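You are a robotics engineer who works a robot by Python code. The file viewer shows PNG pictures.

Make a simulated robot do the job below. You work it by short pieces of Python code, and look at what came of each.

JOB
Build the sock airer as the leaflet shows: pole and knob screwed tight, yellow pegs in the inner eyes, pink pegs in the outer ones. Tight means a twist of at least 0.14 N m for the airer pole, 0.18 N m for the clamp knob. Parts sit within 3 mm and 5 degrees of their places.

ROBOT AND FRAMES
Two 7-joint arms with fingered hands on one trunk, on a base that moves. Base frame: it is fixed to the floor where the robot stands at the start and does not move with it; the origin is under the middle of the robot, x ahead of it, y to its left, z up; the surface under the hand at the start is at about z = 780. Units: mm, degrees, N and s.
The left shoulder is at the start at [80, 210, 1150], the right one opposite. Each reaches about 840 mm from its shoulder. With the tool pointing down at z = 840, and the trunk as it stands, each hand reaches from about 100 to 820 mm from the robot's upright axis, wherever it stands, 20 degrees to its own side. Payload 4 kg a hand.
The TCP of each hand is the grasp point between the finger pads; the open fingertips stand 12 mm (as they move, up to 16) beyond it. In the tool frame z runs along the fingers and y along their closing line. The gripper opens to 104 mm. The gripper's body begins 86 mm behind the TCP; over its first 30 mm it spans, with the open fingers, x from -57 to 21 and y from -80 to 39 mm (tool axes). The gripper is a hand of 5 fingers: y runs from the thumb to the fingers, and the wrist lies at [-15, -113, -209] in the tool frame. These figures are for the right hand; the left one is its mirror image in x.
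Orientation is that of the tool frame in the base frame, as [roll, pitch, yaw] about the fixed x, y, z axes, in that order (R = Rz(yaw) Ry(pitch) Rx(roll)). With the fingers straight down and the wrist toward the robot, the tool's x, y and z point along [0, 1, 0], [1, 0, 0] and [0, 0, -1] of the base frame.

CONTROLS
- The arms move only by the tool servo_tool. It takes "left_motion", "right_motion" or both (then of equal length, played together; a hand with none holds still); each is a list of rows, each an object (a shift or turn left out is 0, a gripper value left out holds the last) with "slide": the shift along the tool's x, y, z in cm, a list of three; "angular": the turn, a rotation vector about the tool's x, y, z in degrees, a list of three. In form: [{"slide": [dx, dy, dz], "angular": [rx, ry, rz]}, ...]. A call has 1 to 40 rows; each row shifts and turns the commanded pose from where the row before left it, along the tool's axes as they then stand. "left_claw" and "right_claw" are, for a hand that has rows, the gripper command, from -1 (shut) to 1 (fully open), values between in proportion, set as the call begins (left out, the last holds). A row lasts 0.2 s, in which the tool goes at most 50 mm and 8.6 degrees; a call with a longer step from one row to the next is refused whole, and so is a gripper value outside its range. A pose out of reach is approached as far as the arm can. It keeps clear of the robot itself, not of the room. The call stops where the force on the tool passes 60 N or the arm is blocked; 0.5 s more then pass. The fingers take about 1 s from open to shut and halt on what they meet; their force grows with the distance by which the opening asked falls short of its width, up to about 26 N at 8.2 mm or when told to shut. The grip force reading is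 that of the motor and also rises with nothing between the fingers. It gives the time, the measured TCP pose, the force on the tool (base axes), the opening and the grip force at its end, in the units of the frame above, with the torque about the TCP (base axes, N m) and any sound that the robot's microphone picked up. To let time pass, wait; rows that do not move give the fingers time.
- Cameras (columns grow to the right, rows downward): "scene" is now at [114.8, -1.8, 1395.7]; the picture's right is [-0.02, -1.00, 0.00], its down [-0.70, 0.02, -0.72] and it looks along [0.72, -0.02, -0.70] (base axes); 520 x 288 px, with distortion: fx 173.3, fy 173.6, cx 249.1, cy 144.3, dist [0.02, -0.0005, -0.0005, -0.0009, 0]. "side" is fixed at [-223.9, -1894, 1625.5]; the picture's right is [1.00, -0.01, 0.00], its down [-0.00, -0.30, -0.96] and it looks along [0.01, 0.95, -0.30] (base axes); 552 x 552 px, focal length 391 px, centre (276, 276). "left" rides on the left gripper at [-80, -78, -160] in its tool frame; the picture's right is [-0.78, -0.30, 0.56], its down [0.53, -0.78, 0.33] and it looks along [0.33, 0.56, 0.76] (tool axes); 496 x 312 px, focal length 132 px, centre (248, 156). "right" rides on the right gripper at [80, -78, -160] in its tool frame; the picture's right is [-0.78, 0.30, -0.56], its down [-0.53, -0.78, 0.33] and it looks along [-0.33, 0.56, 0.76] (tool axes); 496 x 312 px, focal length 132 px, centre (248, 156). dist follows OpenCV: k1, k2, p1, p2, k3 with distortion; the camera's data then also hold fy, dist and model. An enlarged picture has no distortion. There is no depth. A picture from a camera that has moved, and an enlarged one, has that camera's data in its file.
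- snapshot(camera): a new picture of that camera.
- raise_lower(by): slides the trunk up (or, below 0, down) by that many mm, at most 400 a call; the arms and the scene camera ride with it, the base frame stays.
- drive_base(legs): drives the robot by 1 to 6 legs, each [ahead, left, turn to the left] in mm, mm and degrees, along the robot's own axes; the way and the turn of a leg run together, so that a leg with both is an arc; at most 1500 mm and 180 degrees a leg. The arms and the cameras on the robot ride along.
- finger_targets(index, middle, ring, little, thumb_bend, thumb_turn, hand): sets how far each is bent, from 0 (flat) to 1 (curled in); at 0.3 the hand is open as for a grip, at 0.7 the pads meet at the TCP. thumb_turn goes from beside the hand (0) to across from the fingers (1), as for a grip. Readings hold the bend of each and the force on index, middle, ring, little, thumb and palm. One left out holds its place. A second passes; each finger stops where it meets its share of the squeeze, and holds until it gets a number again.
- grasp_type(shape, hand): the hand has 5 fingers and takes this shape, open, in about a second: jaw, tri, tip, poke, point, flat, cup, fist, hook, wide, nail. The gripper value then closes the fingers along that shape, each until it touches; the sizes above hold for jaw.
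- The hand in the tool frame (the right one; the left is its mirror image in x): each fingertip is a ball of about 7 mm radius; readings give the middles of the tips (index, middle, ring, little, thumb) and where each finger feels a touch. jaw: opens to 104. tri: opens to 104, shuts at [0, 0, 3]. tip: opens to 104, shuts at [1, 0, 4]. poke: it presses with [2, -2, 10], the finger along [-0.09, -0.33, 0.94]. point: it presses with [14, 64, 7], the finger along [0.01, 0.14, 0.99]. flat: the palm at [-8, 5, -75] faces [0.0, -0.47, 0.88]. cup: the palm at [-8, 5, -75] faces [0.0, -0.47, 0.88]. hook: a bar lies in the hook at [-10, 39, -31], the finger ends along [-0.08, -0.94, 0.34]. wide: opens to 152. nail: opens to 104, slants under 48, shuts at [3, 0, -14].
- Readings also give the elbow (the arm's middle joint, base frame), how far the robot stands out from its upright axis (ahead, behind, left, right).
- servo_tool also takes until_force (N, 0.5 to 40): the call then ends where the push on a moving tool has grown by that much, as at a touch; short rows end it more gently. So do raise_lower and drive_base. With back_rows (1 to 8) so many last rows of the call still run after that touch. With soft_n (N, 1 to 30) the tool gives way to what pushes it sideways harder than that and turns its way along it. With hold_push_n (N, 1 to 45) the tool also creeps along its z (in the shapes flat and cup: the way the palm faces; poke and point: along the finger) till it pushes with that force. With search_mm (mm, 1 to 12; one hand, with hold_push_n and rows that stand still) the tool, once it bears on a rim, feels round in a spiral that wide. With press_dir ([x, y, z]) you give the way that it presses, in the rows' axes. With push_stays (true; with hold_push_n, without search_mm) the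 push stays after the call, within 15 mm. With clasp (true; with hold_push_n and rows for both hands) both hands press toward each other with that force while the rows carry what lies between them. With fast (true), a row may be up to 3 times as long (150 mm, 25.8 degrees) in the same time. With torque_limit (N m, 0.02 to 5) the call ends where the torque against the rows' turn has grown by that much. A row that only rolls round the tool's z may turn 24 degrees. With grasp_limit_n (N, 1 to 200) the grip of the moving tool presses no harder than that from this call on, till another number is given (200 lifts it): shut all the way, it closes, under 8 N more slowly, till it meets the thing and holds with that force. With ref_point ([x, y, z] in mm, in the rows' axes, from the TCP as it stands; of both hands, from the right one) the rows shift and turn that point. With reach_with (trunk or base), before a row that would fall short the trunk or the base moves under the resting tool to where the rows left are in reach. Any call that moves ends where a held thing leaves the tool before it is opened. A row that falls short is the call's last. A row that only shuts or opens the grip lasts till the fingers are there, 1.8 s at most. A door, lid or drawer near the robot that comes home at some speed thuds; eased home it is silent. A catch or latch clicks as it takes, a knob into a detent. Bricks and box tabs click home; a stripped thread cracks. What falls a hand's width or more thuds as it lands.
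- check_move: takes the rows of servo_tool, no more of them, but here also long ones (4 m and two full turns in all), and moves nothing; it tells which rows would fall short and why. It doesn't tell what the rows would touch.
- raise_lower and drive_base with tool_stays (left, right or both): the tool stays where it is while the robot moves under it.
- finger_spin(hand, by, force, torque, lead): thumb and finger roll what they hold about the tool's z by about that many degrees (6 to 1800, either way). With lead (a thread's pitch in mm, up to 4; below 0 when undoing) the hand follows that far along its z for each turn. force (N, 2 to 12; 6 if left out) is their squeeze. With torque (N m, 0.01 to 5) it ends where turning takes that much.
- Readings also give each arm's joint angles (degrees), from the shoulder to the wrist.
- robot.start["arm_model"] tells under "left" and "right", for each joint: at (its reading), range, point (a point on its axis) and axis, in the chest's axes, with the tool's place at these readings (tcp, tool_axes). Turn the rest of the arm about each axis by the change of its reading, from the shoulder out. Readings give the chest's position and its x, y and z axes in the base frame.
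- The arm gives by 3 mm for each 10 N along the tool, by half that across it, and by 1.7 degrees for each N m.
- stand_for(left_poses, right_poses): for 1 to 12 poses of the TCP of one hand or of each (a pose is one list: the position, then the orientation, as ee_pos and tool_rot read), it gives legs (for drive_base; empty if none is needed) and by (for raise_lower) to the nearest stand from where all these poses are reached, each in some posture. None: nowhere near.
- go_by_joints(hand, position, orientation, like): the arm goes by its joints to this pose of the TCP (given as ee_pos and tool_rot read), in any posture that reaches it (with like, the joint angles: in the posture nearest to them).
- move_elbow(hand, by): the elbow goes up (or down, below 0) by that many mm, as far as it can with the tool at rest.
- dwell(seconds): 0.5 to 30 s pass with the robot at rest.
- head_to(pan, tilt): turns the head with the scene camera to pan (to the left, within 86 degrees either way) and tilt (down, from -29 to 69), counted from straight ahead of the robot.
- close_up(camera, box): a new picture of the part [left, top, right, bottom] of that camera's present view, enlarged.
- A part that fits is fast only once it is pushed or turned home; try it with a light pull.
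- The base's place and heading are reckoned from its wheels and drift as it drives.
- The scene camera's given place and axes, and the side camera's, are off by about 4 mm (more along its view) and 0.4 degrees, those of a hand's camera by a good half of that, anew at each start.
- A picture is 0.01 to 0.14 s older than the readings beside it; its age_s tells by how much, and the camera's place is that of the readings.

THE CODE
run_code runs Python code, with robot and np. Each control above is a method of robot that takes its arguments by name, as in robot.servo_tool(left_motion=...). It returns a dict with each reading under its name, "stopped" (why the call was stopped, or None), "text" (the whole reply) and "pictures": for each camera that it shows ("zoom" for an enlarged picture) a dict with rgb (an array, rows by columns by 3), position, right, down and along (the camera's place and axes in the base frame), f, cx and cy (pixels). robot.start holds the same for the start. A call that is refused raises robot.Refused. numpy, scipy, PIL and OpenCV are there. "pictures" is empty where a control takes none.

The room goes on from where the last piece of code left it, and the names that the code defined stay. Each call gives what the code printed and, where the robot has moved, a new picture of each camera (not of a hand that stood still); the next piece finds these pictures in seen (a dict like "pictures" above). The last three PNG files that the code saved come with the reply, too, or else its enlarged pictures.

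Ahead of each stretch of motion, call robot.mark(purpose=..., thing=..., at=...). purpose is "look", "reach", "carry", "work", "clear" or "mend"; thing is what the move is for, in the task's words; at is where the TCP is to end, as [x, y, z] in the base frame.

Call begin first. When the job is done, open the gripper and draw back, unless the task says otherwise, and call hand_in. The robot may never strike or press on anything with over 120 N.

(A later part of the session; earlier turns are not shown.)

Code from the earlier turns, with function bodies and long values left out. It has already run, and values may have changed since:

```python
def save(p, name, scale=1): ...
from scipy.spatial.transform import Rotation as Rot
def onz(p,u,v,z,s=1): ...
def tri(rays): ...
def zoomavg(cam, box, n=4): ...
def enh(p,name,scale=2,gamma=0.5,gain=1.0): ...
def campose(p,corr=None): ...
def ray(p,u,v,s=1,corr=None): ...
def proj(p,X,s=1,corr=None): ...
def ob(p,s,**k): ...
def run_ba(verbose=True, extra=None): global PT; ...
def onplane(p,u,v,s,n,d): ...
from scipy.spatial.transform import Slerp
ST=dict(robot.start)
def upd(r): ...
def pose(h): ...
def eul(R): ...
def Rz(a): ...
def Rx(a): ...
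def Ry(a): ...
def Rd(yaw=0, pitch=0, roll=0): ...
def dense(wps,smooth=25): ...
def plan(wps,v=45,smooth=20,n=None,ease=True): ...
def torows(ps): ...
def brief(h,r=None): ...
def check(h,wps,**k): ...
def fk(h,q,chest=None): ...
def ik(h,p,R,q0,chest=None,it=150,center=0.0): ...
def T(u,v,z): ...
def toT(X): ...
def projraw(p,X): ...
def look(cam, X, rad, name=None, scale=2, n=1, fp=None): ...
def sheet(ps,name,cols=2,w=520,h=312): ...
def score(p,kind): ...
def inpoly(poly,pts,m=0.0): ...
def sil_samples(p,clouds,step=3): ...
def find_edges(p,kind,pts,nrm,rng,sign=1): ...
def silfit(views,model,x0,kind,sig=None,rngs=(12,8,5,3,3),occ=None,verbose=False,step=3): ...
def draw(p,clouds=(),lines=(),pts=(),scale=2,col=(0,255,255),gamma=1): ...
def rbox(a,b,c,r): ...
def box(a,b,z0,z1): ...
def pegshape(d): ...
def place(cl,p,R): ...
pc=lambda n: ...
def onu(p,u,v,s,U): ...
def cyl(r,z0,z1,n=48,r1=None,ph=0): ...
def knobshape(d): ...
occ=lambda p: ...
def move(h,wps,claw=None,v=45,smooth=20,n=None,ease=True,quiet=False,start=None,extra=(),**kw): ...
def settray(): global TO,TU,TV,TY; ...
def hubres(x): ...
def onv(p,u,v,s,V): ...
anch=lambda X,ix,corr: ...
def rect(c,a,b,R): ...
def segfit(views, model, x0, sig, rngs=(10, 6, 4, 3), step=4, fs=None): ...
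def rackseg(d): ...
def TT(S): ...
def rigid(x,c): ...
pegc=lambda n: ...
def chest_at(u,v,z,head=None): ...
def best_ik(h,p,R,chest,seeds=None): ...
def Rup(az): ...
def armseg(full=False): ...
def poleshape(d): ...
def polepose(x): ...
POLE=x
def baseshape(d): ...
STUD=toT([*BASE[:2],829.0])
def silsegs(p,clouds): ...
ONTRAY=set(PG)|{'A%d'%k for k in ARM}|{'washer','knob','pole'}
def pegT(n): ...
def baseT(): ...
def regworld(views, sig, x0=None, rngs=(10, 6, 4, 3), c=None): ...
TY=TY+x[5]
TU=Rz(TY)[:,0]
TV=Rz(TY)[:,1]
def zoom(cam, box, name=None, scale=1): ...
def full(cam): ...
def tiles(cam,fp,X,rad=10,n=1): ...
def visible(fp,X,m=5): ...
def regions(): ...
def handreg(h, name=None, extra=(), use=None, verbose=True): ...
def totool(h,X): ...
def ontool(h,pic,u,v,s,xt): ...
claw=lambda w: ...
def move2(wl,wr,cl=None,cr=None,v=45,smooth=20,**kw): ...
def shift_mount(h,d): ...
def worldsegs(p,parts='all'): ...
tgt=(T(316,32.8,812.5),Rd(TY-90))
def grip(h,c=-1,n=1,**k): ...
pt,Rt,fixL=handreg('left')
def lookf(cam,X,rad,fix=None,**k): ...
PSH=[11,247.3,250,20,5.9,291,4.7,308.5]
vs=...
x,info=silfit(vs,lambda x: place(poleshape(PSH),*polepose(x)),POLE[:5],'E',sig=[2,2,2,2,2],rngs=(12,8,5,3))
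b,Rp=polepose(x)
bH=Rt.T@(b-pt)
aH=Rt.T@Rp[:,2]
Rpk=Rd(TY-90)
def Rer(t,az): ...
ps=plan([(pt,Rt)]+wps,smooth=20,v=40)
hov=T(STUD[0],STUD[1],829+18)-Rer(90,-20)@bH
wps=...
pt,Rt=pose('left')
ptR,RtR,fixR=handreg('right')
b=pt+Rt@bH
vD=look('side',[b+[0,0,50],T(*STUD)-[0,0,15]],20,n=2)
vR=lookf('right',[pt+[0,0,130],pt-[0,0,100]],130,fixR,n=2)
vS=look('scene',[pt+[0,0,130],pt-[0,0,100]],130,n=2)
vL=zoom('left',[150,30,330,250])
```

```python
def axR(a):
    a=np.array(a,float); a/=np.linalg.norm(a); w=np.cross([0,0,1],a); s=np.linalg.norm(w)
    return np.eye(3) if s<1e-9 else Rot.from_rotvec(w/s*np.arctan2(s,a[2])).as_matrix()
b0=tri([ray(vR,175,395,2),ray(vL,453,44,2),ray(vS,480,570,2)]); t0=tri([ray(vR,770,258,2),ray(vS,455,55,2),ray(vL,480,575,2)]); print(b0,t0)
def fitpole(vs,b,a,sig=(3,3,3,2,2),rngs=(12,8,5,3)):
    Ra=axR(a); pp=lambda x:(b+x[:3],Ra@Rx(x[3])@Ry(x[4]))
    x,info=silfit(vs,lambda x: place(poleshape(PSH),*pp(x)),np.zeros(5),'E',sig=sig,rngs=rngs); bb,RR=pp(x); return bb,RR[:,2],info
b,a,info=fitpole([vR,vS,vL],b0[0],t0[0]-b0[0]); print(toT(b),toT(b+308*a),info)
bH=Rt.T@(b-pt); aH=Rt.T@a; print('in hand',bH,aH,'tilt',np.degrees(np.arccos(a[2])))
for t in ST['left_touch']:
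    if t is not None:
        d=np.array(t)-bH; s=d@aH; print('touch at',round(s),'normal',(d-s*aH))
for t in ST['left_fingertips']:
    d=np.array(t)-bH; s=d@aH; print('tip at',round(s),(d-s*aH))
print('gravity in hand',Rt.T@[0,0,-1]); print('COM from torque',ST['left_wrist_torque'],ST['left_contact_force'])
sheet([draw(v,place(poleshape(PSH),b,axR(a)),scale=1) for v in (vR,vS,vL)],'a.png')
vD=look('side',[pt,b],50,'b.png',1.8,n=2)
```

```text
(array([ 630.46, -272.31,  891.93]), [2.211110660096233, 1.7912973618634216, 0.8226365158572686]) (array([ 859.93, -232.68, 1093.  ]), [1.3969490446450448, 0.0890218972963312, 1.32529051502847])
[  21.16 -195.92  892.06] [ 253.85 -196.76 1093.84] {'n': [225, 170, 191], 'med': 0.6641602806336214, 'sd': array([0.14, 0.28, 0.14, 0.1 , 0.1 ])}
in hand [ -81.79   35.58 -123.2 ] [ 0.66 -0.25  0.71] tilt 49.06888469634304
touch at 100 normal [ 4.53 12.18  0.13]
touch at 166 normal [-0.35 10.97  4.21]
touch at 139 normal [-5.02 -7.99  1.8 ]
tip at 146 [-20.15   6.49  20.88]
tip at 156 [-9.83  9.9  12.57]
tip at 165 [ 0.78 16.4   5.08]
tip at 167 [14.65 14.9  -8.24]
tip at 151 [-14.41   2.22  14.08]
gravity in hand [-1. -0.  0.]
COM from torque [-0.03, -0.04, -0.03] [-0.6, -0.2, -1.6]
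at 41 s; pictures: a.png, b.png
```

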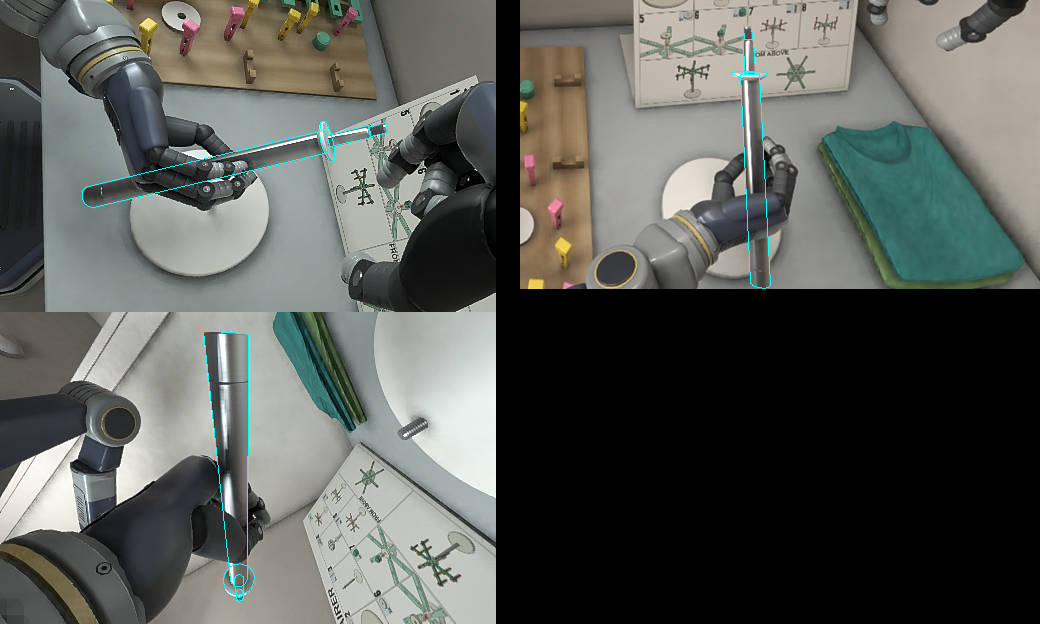

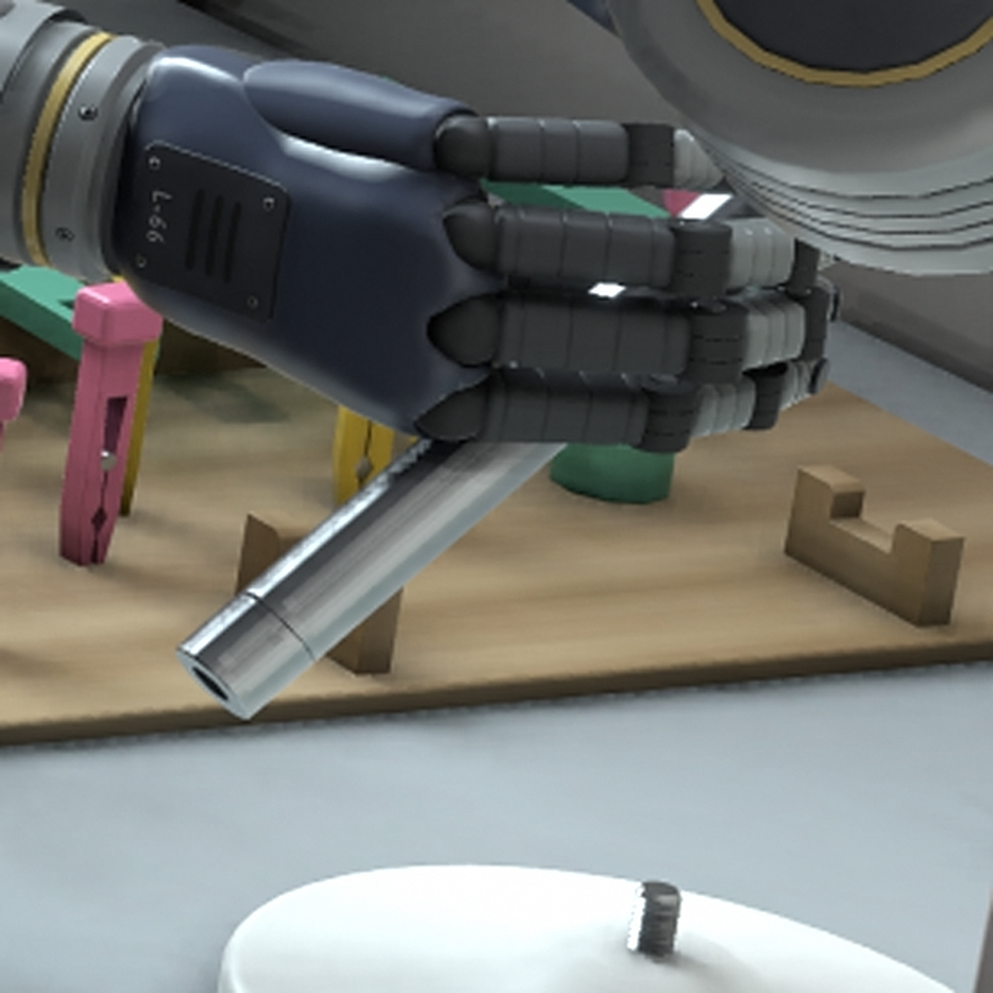

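```python
gH=bH+139*aH
def upright(Rcur,aH,yaw):
    a=Rcur@aH; return Rz(yaw)@axR(a).T@Rcur
def pivot_path(p0,R0_,p1,R1,ref,n=8):
    # the point ref (tool frame) goes straight while the tool turns evenly
    c0=p0+R0_@ref; c1=p1+R1@ref; sl=Slerp([0,1],Rot.from_matrix([R0_,R1]))
    return [((1-t)*c0+t*c1-sl(t).as_matrix()@ref,sl(t).as_matrix()) for t in np.linspace(0,1,n+1)[1:]]
R1_=upright(Rt,aH,32); p1=T(STUD[0],STUD[1],829+20)-R1_@bH
wps=pivot_path(pt,Rt,p1,R1_,gH)
ps=plan([(pt,Rt)]+wps,smooth=0,v=22); q=ST['left_joint angles']
for a_,B in ps:
    q,e,pts=ik('left',a_,B,q)
    print('bottom',toT(a_+B@bH).round(0),'top',toT(a_+B@(bH+308*aH)).round(0),'cam',toT(a_+B@[-80,-78,-160]).round(0),'wrist',toT(a_+B@[15,-113,-209]).round(0),'elbow',toT(pts[3]).round(0),q.round(0))
print(robot.check_move(left_motion=torows(ps))['text'])
sheet([full('scene')],'a.png',1,520,288)
```

```text
bottom [  21. -196.  892.] top [ 254. -197. 1094.] cam [ 25. -77. 893.] wrist [ -9. -27. 988.] elbow [-149.  237.  949.] [-38.   5. -23.  89. -53.  -6. -35.]
bottom [  23. -197.  890.] top [ 252. -196. 1096.] cam [ 26. -77. 892.] wrist [-10. -28. 987.] elbow [-150.  236.  949.] [-41.   5. -21.  89. -60.  -7. -30.]
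bottom [  28. -198.  887.] top [ 249. -195. 1101.] cam [ 27. -79. 890.] wrist [-14. -32. 984.] elbow [-150.  234.  949.] [-45.   5. -17.  88. -76.  -8. -16.]
bottom [  34. -200.  882.] top [ 244. -193. 1108.] cam [ 30. -81. 887.] wrist [-18. -37. 979.] elbow [-149.  232.  949.] [-46.   5. -17.  87. -90. -11.  -5.]
bottom [  41. -202.  877.] top [ 238. -191. 1114.] cam [ 32. -83. 884.] wrist [-21. -42. 974.] elbow [-147.  230.  949.] [-47.   6. -18.  85. -98. -14.   1.]
bottom [  48. -204.  873.] top [ 232. -190. 1120.] cam [ 35. -85. 881.] wrist [-24. -47. 968.] elbow [-144.  228.  949.] [ -47.    7.  -19.   84. -104.  -17.    4.]
bottom [  55. -205.  869.] top [ 226. -190. 1125.] cam [ 38. -87. 878.] wrist [-27. -52. 963.] elbow [-142.  226.  949.] [ -47.    7.  -20.   82. -108.  -20.    5.]
bottom [  63. -206.  866.] top [ 220. -189. 1130.] cam [ 41. -89. 875.] wrist [-29. -57. 957.] elbow [-139.  223.  950.] [ -47.    8.  -21.   80. -111.  -24.    6.]
bottom [  70. -207.  862.] top [ 213. -189. 1135.] cam [ 45. -91. 872.] wrist [-31. -63. 951.] elbow [-136.  219.  950.] [ -48.    9.  -22.   78. -114.  -27.    6.]
bottom [  78. -207.  859.] top [ 206. -189. 1139.] cam [ 49. -92. 869.] wrist [-32. -68. 944.] elbow [-133.  216.  950.] [ -48.   10.  -22.   76. -116.  -30.    6.]
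bottom [  86. -208.  857.] top [ 199. -190. 1143.] cam [ 52. -94. 867.] wrist [-32. -73. 938.] elbow [-129.  212.  951.] [ -49.   11.  -23.   74. -118.  -34.    6.]
bottom [  95. -208.  854.] top [ 192. -190. 1146.] cam [ 56. -95. 864.] wrist [-32. -78. 931.] elbow [-126.  207.  952.] [ -49.   12.  -23.   71. -120.  -37.    6.]
bottom [ 103. -207.  853.] top [ 184. -191. 1149.] cam [ 61. -96. 862.] wrist [-32. -83. 924.] elbow [-122.  203.  953.] [ -50.   13.  -23.   69. -122.  -40.    5.]
bottom [ 111. -207.  851.] top [ 177. -193. 1152.] cam [ 65. -97. 860.] wrist [-31. -88. 918.] elbow [-119.  198.  954.] [ -50.   14.  -24.   66. -124.  -43.    4.]
bottom [ 120. -206.  850.] top [ 169. -195. 1154.] cam [ 69. -98. 858.] wrist [-30. -93. 911.] elbow [-115.  193.  955.] [ -51.   15.  -24.   64. -125.  -47.    3.]
bottom [ 128. -205.  849.] top [ 162. -197. 1155.] cam [ 74. -99. 856.] wrist [-28. -98. 904.] elbow [-111.  187.  956.] [ -51.   17.  -24.   61. -126.  -50.    3.]
bottom [ 137. -204.  849.] top [ 154. -199. 1156.] cam [ 79. -99. 854.] wrist [ -25. -102.  897.] elbow [-107.  181.  958.] [ -52.   18.  -24.   58. -128.  -53.    2.]
bottom [ 143. -202.  849.] top [ 148. -201. 1157.] cam [  82. -100.  853.] wrist [ -23. -106.  891.] elbow [-104.  176.  960.] [ -52.   19.  -24.   56. -128.  -55.    1.]
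bottom [ 146. -202.  849.] top [ 146. -202. 1157.] cam [  84. -100.  853.] wrist [ -22. -107.  889.] elbow [-103.  174.  960.] [ -52.   20.  -24.   54. -129.  -56.    1.]
every row is in reach
left fingertips at the last pose, as now bent (base frame): [[785.0, -248.0, 995.0], [775.0, -257.0, 1005.0], [767.0, -269.0, 1013.0], [749.0, -277.0, 1015.0], [775.0, -248.0, 998.0]]
at 41 s; pictures: scene, side, a.png
```

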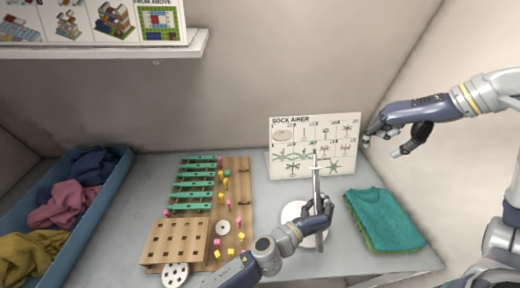

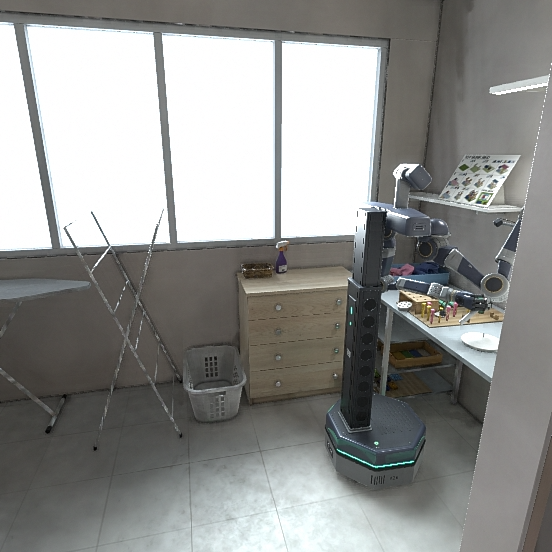

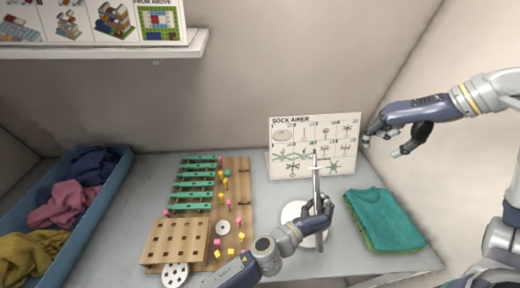

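```python
robot.mark(purpose='mend',thing='airer pole (swung in the fingers): bring it upright over the stud',at=p1.tolist())
r=upd(robot.servo_tool(left_motion=torows(ps))); brief('left'); print(ST['left_touch'],ST['left_fingertips'])
pt,Rt=pose('left'); ptR,RtR,fixR=handreg('right')
b=pt+Rt@bH; a=Rt@aH
vL=look('left',[b+[0,0,90],T(*STUD)-[0,0,15]],15,'a.png',n=2)
vD=look('side',[b+[0,0,90],T(*STUD)-[0,0,15]],20,n=2); vS=look('scene',[b+308*a,T(*STUD)-[0,0,15]],20,n=2); vR=lookf('right',[b+308*a,T(*STUD)-[0,0,15]],20,fixR,n=2)
sheet([vD,vS,vR],'b.png')
```

```text
left t 45.1 pos [778.0, -247.5, 999.5] rot [-19.7, -41.0, -138.4] F [0.4, -0.4, -1.0] T [0.03, -0.01, 0.0] open 0.1 grip 25.8 ff [2.8, 0.1, 0.9, 1.7, 4.7, 0.0] q [-54.1, 18.9, -21.7, 54.6, -130.6, -56.0, 1.4] elbow [443.0, 71.8, 959.0] stopped None
[[-7.6, 15.6, -48.3], None, [29.0, 3.6, -4.5], [41.9, 5.7, -11.8], [6.0, -5.9, -26.5]] [[-3.9, -0.4, 0.0], [11.0, 4.4, 3.6], [26.5, 6.9, -0.2], [43.1, 10.0, -13.2], [3.6, 2.5, -2.3]]
right true-read [ 0.48 -0.61 -0.51] [-0.02  0.02  0.16] in tool [-0.69 -0.34  0.52] {'n': [594, 566, 991, 557, 200], 'med': 0.24, 'sd': array([0.24, 0.22, 0.33, 0.03, 0.02, 0.02])}
at 45 s; pictures: scene, left, side, a.png, b.png
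```

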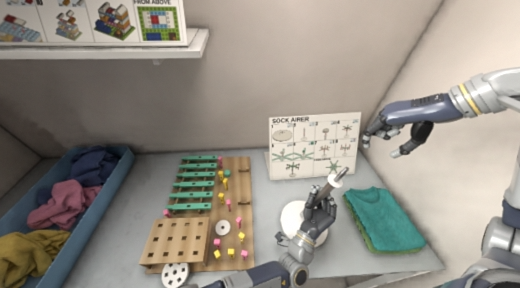

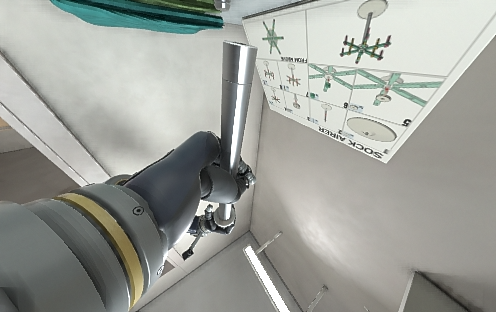

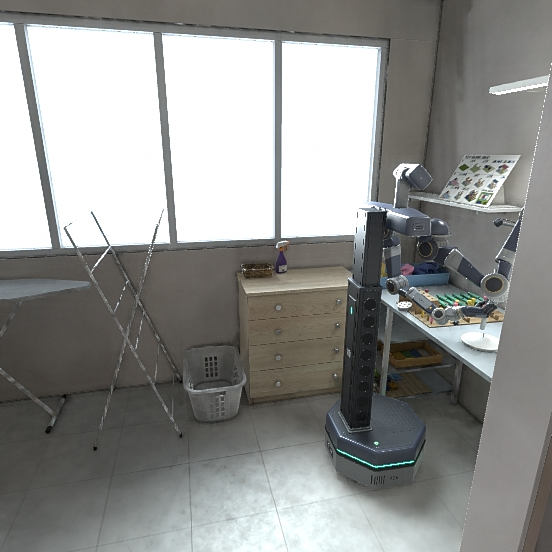

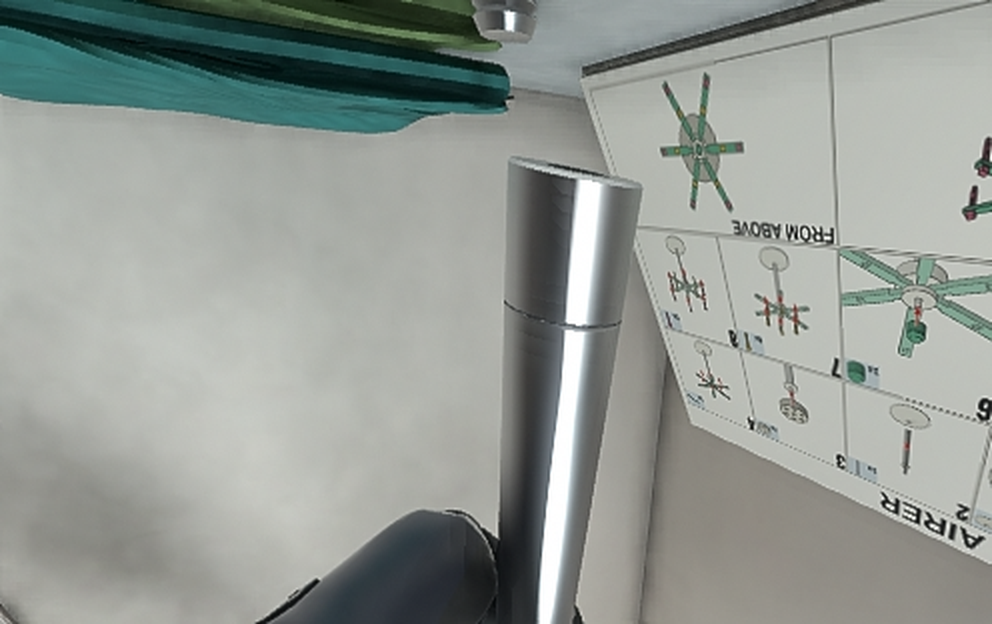

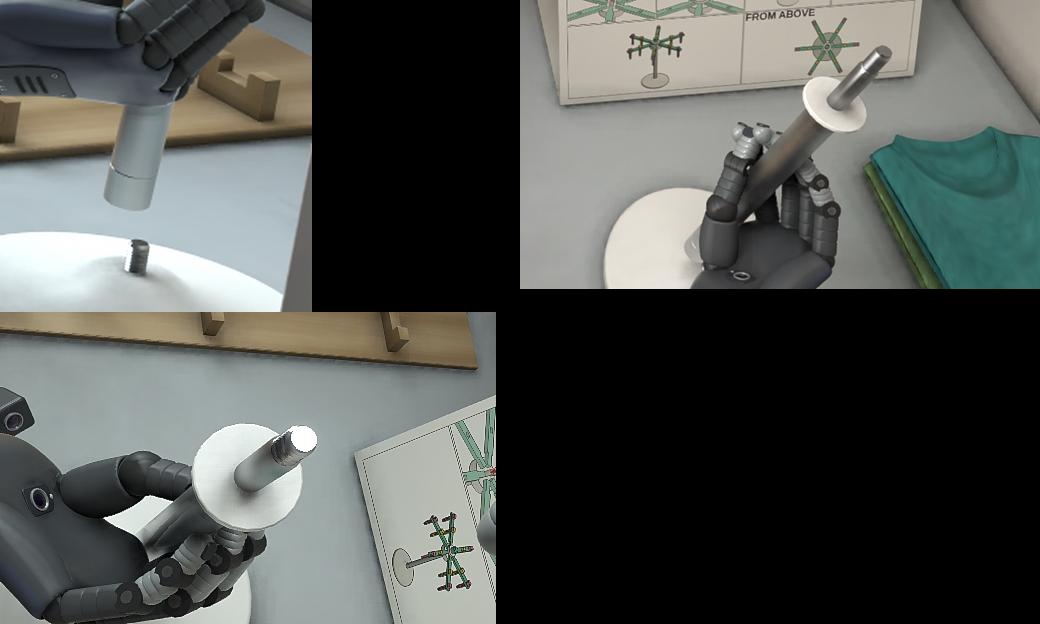

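```python
def studshape(): return [np.vstack([cyl(5,814,827.3),cyl(3.8,829,829.001)])]
def studT(d=0): return place(studshape(),T(STUD[0],STUD[1],0)+d,np.eye(3))
def lateral(v,X):
    o,_=campose(v); d=(X-o)/np.linalg.norm(X-o); e1=np.cross(d,[0,0,1]); e1/=np.linalg.norm(e1); return e1,np.cross(e1,d),d
def tie(v,model,X,kind='E',rngs=(14,8,5,3),sig=(3,3,.01)):
    # shift this view so that the known thing falls on its picture
    e1,e2,d=lateral(v,X); x,info=silfit([v],lambda x: [c+x[0]*e1+x[1]*e2+x[2]*d for c in model],[0,0,0],kind,sig=sig,rngs=rngs,step=2)
    f=np.array(v.get('fix',np.zeros(6)),float).copy(); f[:3]-=x[0]*e1+x[1]*e2+x[2]*d; v['fix']=f; return x,info['n'],round(info['med'],2)
def measure_pole(b,a,name='a.png'):
    global vL,vD,vS,vR,vT,vT2
    ptR,RtR,fixR=handreg('right',verbose=False)
    vL=look('left',[b+[0,0,70],T(*STUD)-[0,0,10]],13,n=2); vD=look('side',[b+[0,0,50],T(*STUD)-[0,0,15]],20,n=2)
    vS=look('scene',[b+308*a,b+170*a],24,n=2); vR=lookf('right',[b+308*a,b+170*a],24,fixR,n=2)
    print('tie side',tie(vD,studT(),T(*STUD)),'tie left',tie(vL,studT(),T(*STUD),rngs=(25,14,8,4)))
    b,a,info=fitpole([vD,vS,vR],b,a,sig=(6,6,6,4,4),rngs=(40,25,12,8,5,3)); 
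    b,a,info=fitpole([vD,vS,vR,vL],b,a,rngs=(12,8,5,3))
    print('bottom - stud',toT(b)-STUD,'lean u,v deg',np.degrees([a@TU,a@TV]),info)
    sheet([draw(v,place(poleshape(PSH),b,axR(a))+studT(),scale=1) for v in (vL,vD,vS,vR)],name)
    return b,a
b0=tri([ray(vL,575,172,2),ray(vD,128*552/312,204*552/312,1)])[0]; t0=tri([ray(vS,882-520,52),ray(vR,300,439-312)])[0]; print(toT(b0),toT(t0))
b,a=measure_pole(b0,(t0-b0)/np.linalg.norm(t0-b0))
```

```text
[ 146.61 -188.05  847.07] [ 131.43 -224.37 1148.96]
tie side (array([-0.77,  0.36, -0.  ]), [89], 0.62) tie left (array([ 6.81,  3.62, -0.  ]), [28], 1.08)
bottom - stud [ 1.74 15.55 16.67] lean u,v deg [-3.03 -7.17] {'n': [192, 247, 259, 101], 'med': 0.9801782130628818, 'sd': array([0.1 , 0.14, 0.16, 0.03, 0.03])}
at 45 s; pictures: a.png
```

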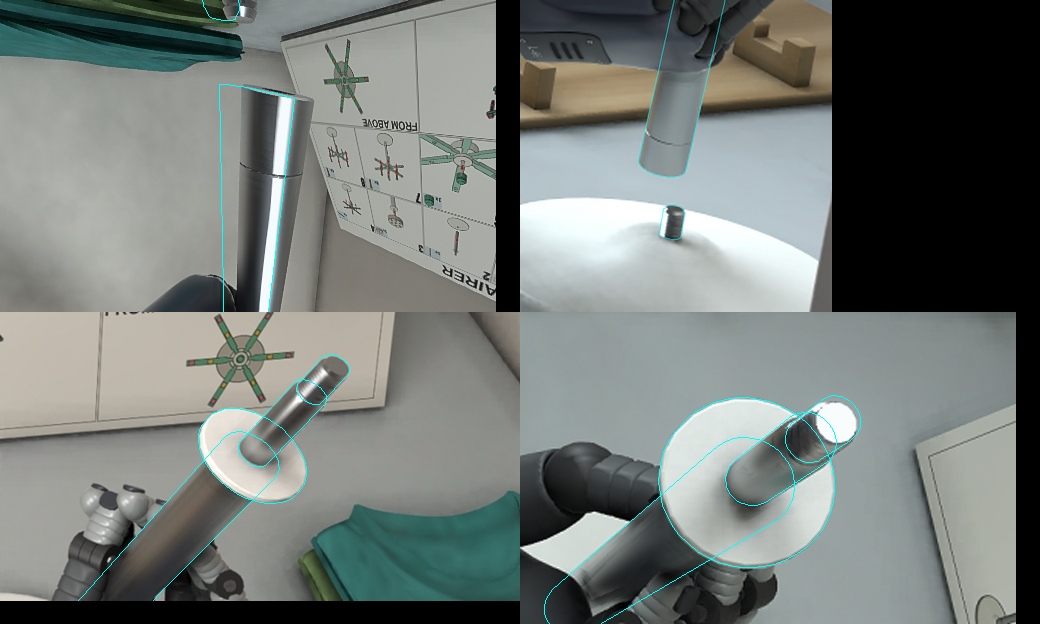

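```python
del vL['fix']
def poleshape(d):
    r,c0,c1,rc,rs,s1,rt,L=d
    return [cyl(r,0,c0),np.vstack([cyl(r+1,c0-3,c0-2.99),cyl(rc,c0,c1)]),cyl(rs,c1,s1),np.vstack([cyl(rt,s1,L-1.7),cyl(rt-1.2,L,L+.001)])]
Ra=axR(a); pp=lambda x:(b+x[:3],Ra@Rx(x[3])@Ry(x[4]))
x,info=silfit([vD,vS,vR],lambda x: place(poleshape(x[5:]),*pp(x)),[0,0,0,0,0,*PSH],'E',sig=[4,4,4,2,2,.05,1,.3,.3,1,4,1,2],rngs=(14,10,6,4,3)); print(x,info)
b,RR=pp(x); a=RR[:,2]; PSH=list(x[5:])
print('bottom - stud',toT(b)-STUD,'lean u,v deg',np.degrees([a@TU,a@TV]))
sheet([draw(v,place(poleshape(PSH),b,axR(a))+studT(),scale=1) for v in (vL,vD,vS,vR)],'a.png')
```

```text
[  0.74   1.11  -0.01   0.2   -0.19  11.   247.93 250.47  19.6    5.93 289.91   4.58 308.72] {'n': [189, 244, 255], 'med': 0.527010389272131, 'sd': array([0.13, 0.2 , 0.14, 0.04, 0.03, 0.03, 0.4 , 0.31, 0.06, 0.1 , 0.72, 0.11, 0.51])}
bottom - stud [ 2.66 16.52 16.66] lean u,v deg [-3.26 -7.32]
at 45 s; pictures: a.png
```

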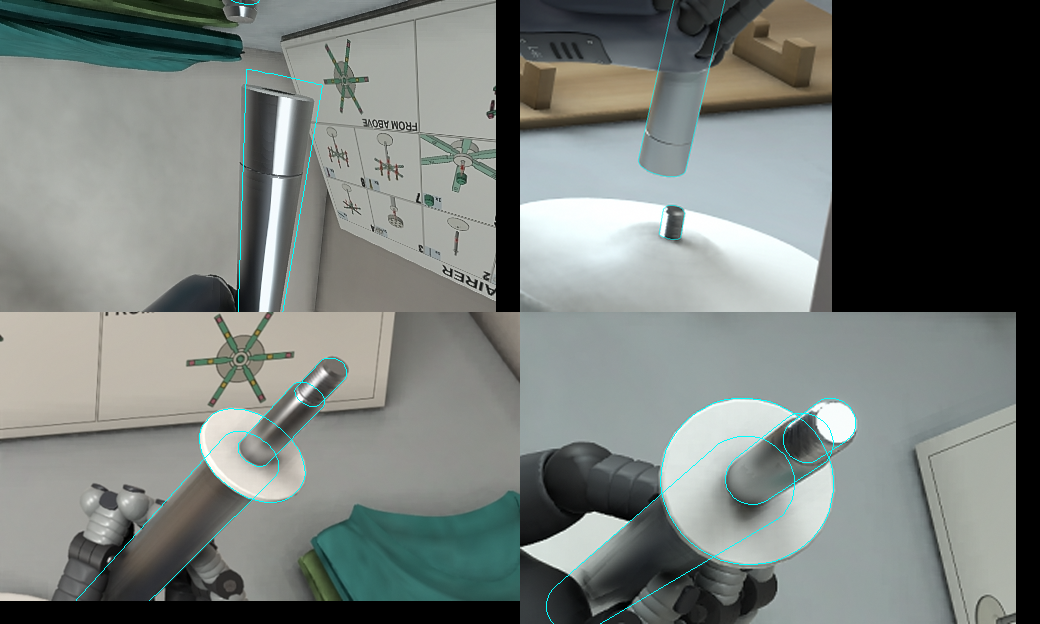

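```python
def carry_to(h,b,a,b1,v=10,yaw=0,**k):
    # move the hand so that the held point b with axis a comes to b1 with the axis upright
    p,R=pose(h); Q=Rz(yaw)@axR(a).T; R1=Q@R; p1=b1+Q@(p-b); ref=R.T@(b-p)
    return move(h,pivot_path(p,R,p1,R1,ref,4),v=v,smooth=0,**k)
robot.mark(purpose='carry',thing='airer pole onto the stud',at=(pose('left')[0]+T(*STUD)+[0,0,6]-b).tolist())
r=carry_to('left',b,a,T(*STUD)+[0,0,6]); print(ST['left_touch'])
def measure_pole(b,a,name='a.png'):
    global vL,vD,vS,vR
    ptR,RtR,fixR=handreg('right',verbose=False)
    vL=look('left',[b+[0,0,25],T(*STUD)-[0,0,10]],13,n=2); vD=look('side',[b+[0,0,50],T(*STUD)-[0,0,15]],20,n=2)
    vS=look('scene',[b+308*a,b+170*a],24,n=2); vR=lookf('right',[b+308*a,b+170*a],24,fixR,n=2)
    print('tie side',tie(vD,studT(),T(*STUD)))
    b,a,info=fitpole([vD,vS,vR],b,a,sig=(6,6,6,4,4),rngs=(25,12,8,5,3))
    print('bottom - stud',toT(b)-STUD,'lean u,v deg',np.degrees([a@TU,a@TV]),info)
    sheet([draw(v,place(poleshape(PSH),b,axR(a))+studT(),scale=1) for v in (vL,vD,vS,vR)],name)
    return b,a
b,a=measure_pole(T(*STUD)+[0,0,6],np.array([0,0,1.]))
save(vL,'b.png',2)
```

```text
6 rows; err [-0.46  0.44 -1.25] [0.03 0.07 0.01]
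left t 47.6 pos [783.0, -242.9, 986.3] rot [-13.1, -47.5, -143.0] F [-0.2, 0.7, -1.7] T [-0.01, -0.05, 0.02] open 0.0 grip 25.7 ff [4.1, 0.0, 1.4, 2.6, 7.1, 0.0] q [-56.0, 21.8, -21.9, 48.7, -128.1, -62.1, 9.4] elbow [448.9, 55.6, 965.7] stopped None
[[-9.8, 16.4, -50.2], None, [28.8, 2.7, -4.7], [41.0, 5.0, -11.9], [4.2, -5.5, -28.1]]
tie side (array([-0.5 , -0.93,  0.  ]), [89], 1.39)
bottom - stud [-0.06  0.12  5.39] lean u,v deg [-0.07  0.14] {'n': [209, 210, 249], 'med': 0.6440724548458754, 'sd': array([0.15, 0.24, 0.17, 0.06, 0.04])}
at 48 s; pictures: scene, left, side, a.png, b.png
```

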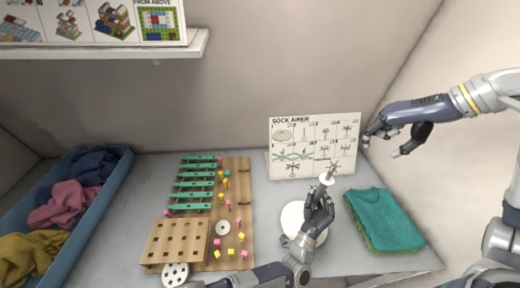

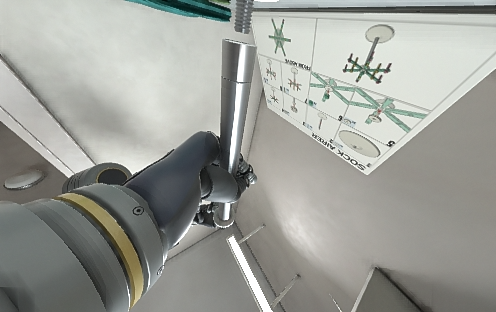

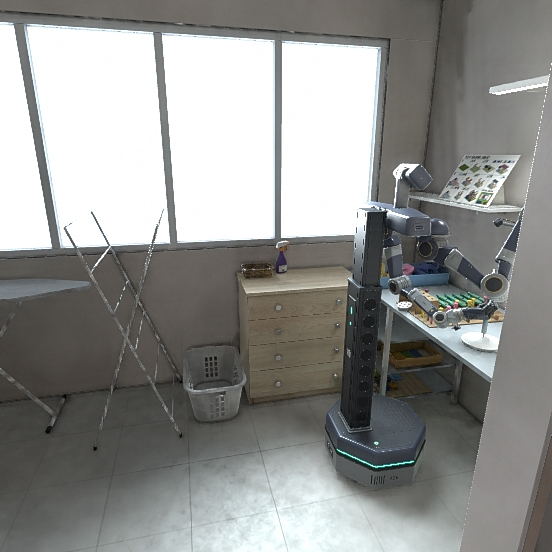

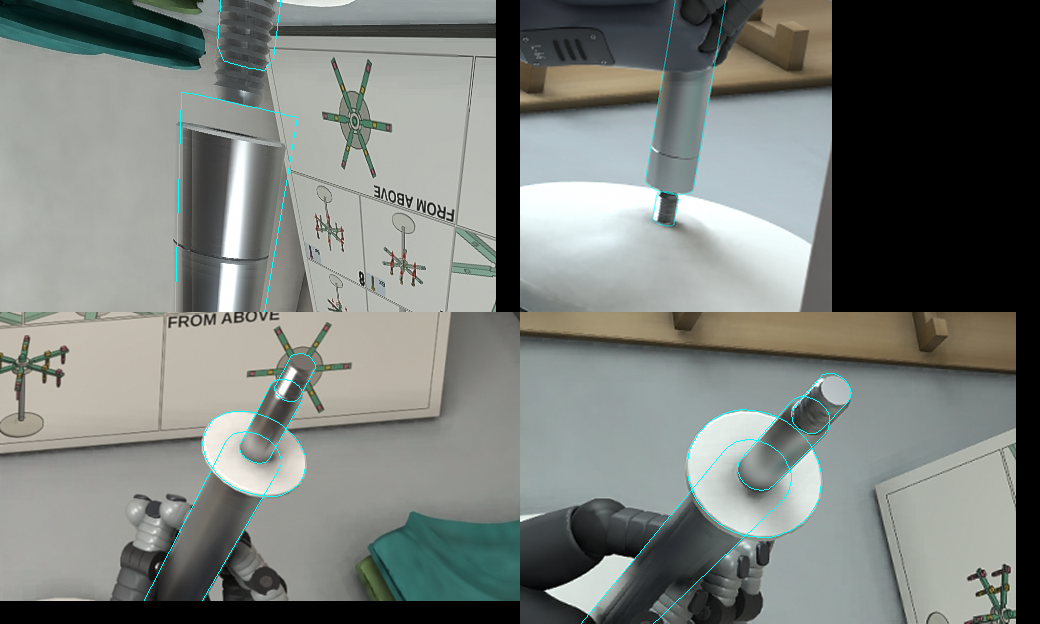

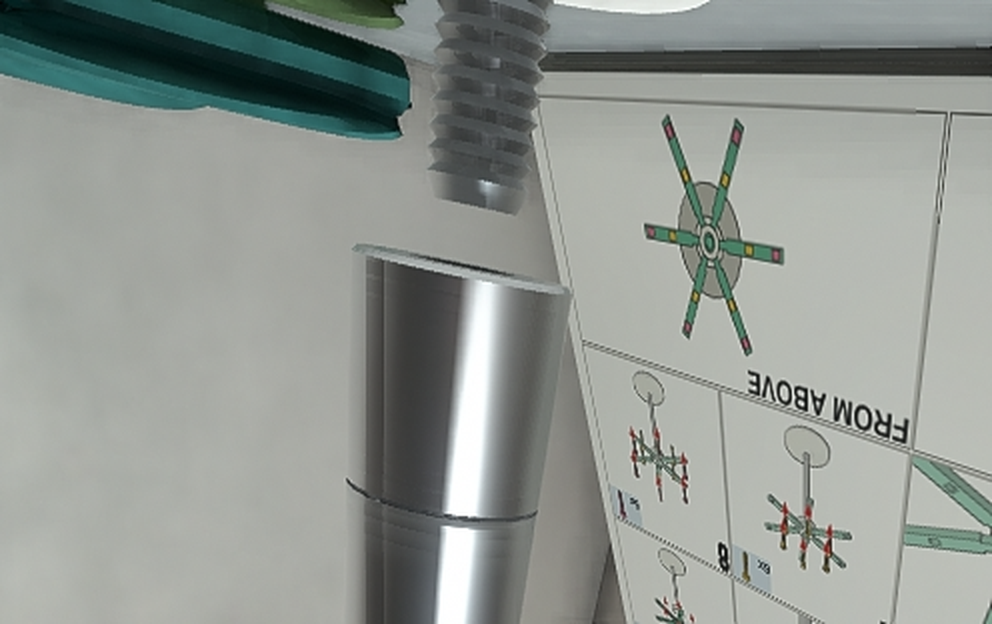

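```python
e1,e2,d=lateral(vL,T(*STUD))
o,_=campose(vL)
s_top=ray(vL,477,207,2); s_mid=ray(vL,492,40,2); p_bot=ray(vL,461,268,2); p_ring=ray(vL,442,497,2)
hit=lambda r: r[0]+r[1]*((T(*STUD)-r[0])@np.cross([0,0,1],e1))/(r[1]@np.cross([0,0,1],e1))-T(*STUD)
for nm,r_ in (('stud top',s_top),('stud mid',s_mid),('pole bottom',p_bot),('ring',p_ring)): print(nm,hit(r_)@e1,hit(r_)[2])
print('e1 in tray',e1@TU,e1@TV)
vD2=look('side',[T(*STUD)+[0,0,22],T(*STUD)-[0,0,12]],8,'a.png',1.8,n=4)
```

```text
stud top 0.49781195235887016 5.168094420315697
stud mid 0.5910878461670648 -5.503477274743318
pole bottom 1.4816898058526553 9.776483564847126
ring 1.2955697954760141 29.906371977959907
e1 in tray -0.8206398897953598 -0.5714456853250882
at 48 s; pictures: a.png
```

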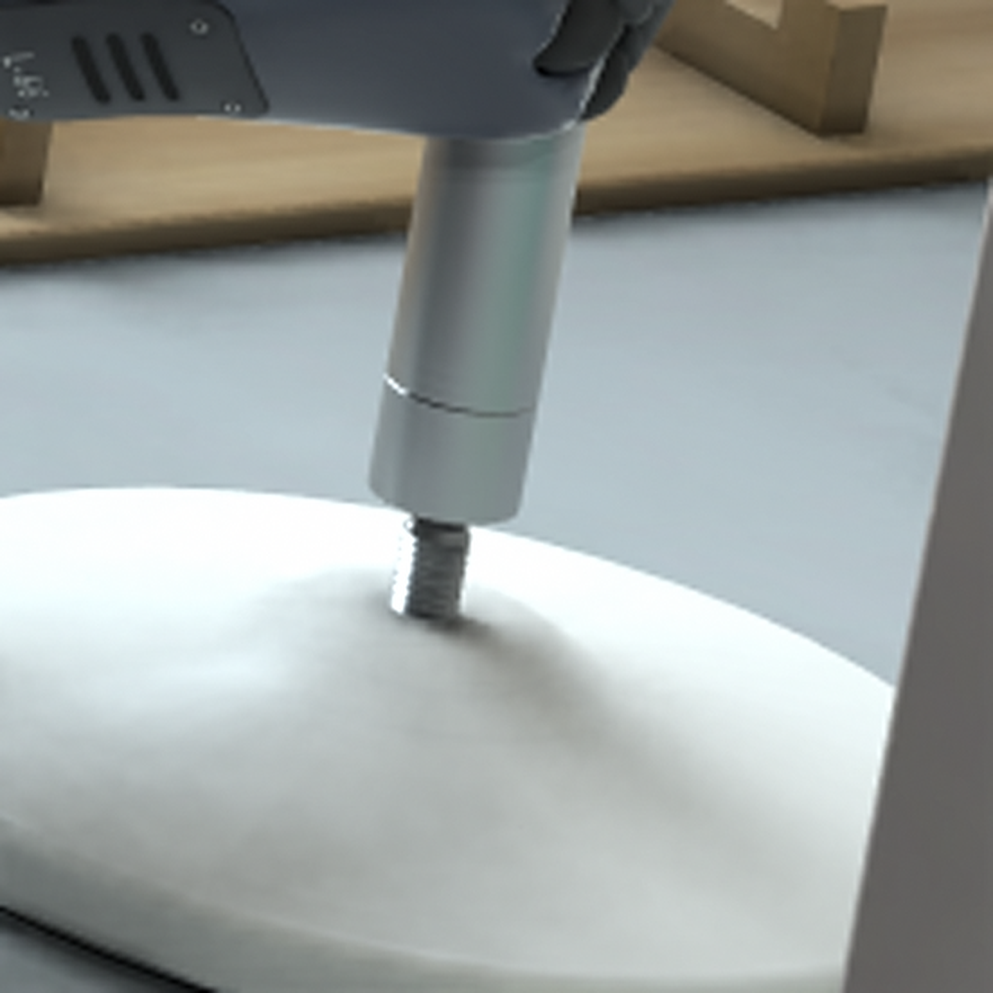

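```python
p,R=pose('left'); d=0.4*TU+1.1*TV
robot.mark(purpose='carry',thing='airer pole onto the stud',at=(p+d-[0,0,8]).tolist())
r=move('left',[(p+d-[0,0,2],R),(p+d-[0,0,8.5],R)],v=1.2,ease=False,smooth=0,until_force=2.0); print(ST['left_touch'])
for l in r['text'].split('\n'):
    if not l.startswith(('left_','right_','t:','trunk','robot x','stands','chest','head')): print('  >',l)
b,a=measure_pole(T(*STUD)+[0,0,-2],np.array([0,0,1.]))
save(vL,'b.png',2)
vD2=look('side',[T(*STUD)+[0,0,22],T(*STUD)-[0,0,12]],8,'c.png',1.8,n=4)
```

```text
8 rows; err [-0.91  0.65  5.2 ] [-0.12  0.16 -0.1 ]
left t 49.3 pos [782.3, -241.1, 983.0] rot [-13.1, -47.7, -143.1] F [-0.5, 0.0, -1.6] T [0.04, -0.07, -0.01] open 0.0 grip 26.3 ff [4.1, 0.1, 1.5, 2.4, 6.7, 0.0] q [-55.7, 21.6, -22.2, 48.1, -128.3, -62.5, 10.1] elbow [449.6, 56.9, 962.3] stopped stopped in row 6 (left hand): the force on the tool changed by as much as was asked; the commanded pose now lies on the row's line, as far along as the tool got
[[-10.3, 16.7, -50.4], None, [29.8, 2.1, -4.1], [40.4, 6.0, -11.1], [5.0, -6.0, -29.0]]
  > left joints allow a turn about the tool's z of: [80.0, -40.0]
  > stopped in row 6 (left hand): the force on the tool changed by as much as was asked; the commanded pose now lies on the row's line, as far along as the tool got
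tie side (array([-0.53, -2.16,  0.  ]), [88], 1.19)
bottom - stud [0.36 2.75 0.72] lean u,v deg [-0.23 -0.11] {'n': [204, 212, 256], 'med': 0.58067542135449, 'sd': array([0.13, 0.21, 0.14, 0.05, 0.03])}
at 49 s; pictures: scene, left, side, a.png, b.png, c.png
```

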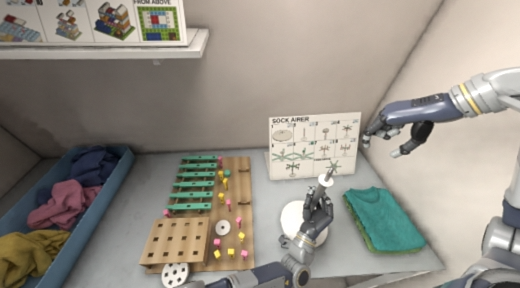

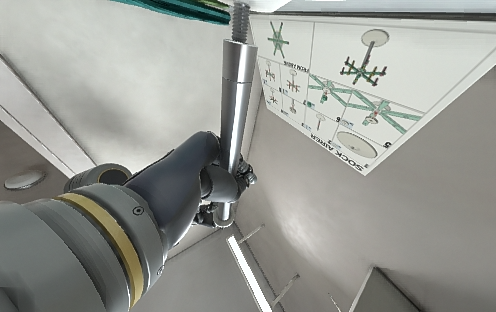

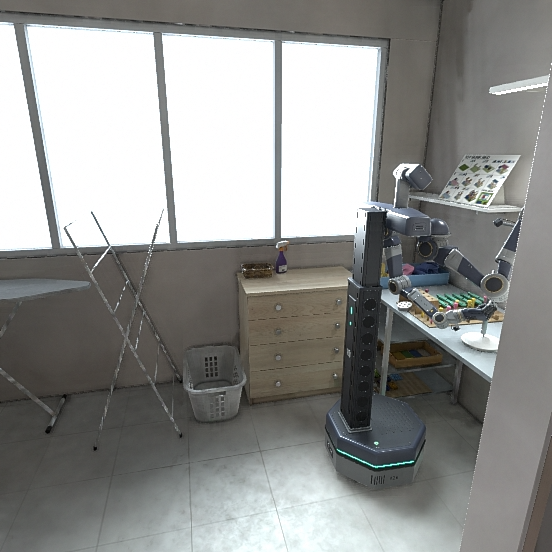

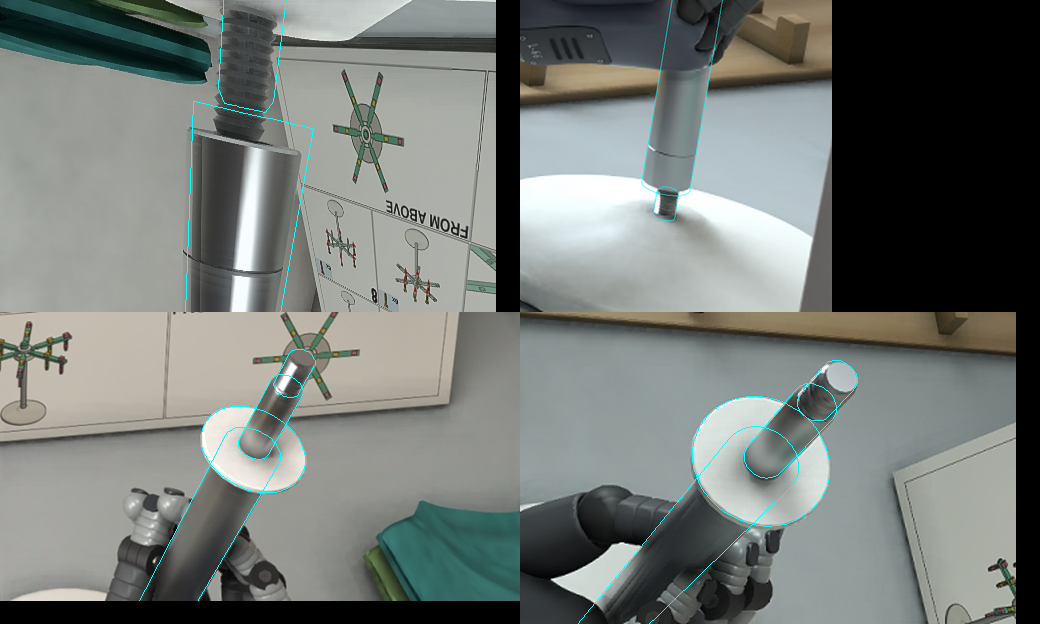

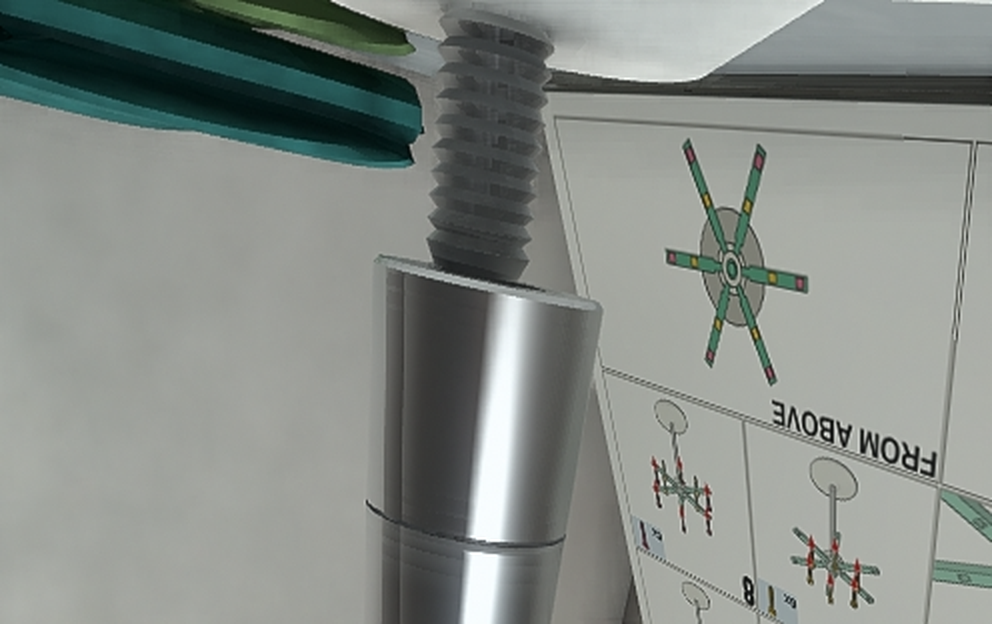

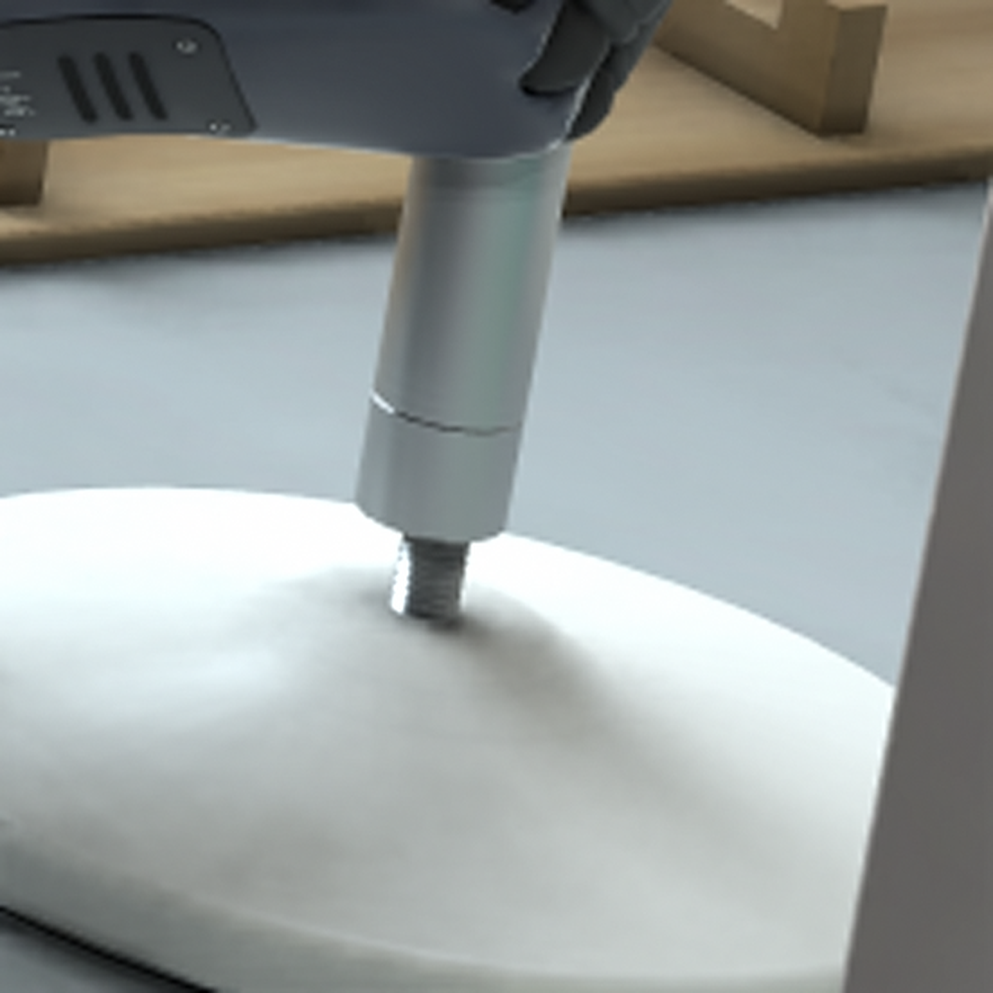

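```python
def extra_text(r):
    for l in r['text'].split('\n'):
        if not l.startswith(('left_','right_','t:','trunk','robot x','stands','chest','head')): print('  >',l)
p,R=pose('left'); d=-0.15*TU-2.1*TV
r=move('left',[(p+d-[0,0,0.8],R),(p+d-[0,0,4],R)],v=0.8,ease=False,smooth=0,until_force=3.0); print(ST['left_touch']); extra_text(r)
vL=look('left',[T(*STUD)+[0,0,25],T(*STUD)-[0,0,10]],13,'b.png',n=2)
vD2=look('side',[T(*STUD)+[0,0,22],T(*STUD)-[0,0,12]],8,'c.png',1.8,n=4)
```

```text
7 rows; err [ 1.69 -0.51  2.7 ] [ 0.11 -0.04  0.03]
left t 51.2 pos [784.2, -243.7, 981.7] rot [-13.2, -47.6, -143.0] F [0.4, 0.1, -2.3] T [0.01, -0.04, -0.02] open 0.0 grip 26.1 ff [2.9, 0.1, 1.1, 2.0, 4.9, 0.0] q [-55.9, 22.1, -22.3, 47.5, -128.1, -62.7, 10.1] elbow [450.2, 57.7, 965.0] stopped stopped in row 7 (left hand): the force on the tool changed by as much as was asked; the commanded pose now lies on the row's line, as far along as the tool got
[[-9.7, 15.8, -49.6], None, [31.0, 2.0, -4.7], [40.5, 5.8, -11.5], [4.0, -5.6, -28.7]]
  > left joints allow a turn about the tool's z of: [80.0, -40.0]
  > stopped in row 7 (left hand): the force on the tool changed by as much as was asked; the commanded pose now lies on the row's line, as far along as the tool got
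at 51 s; pictures: scene, side, b.png, c.png
```

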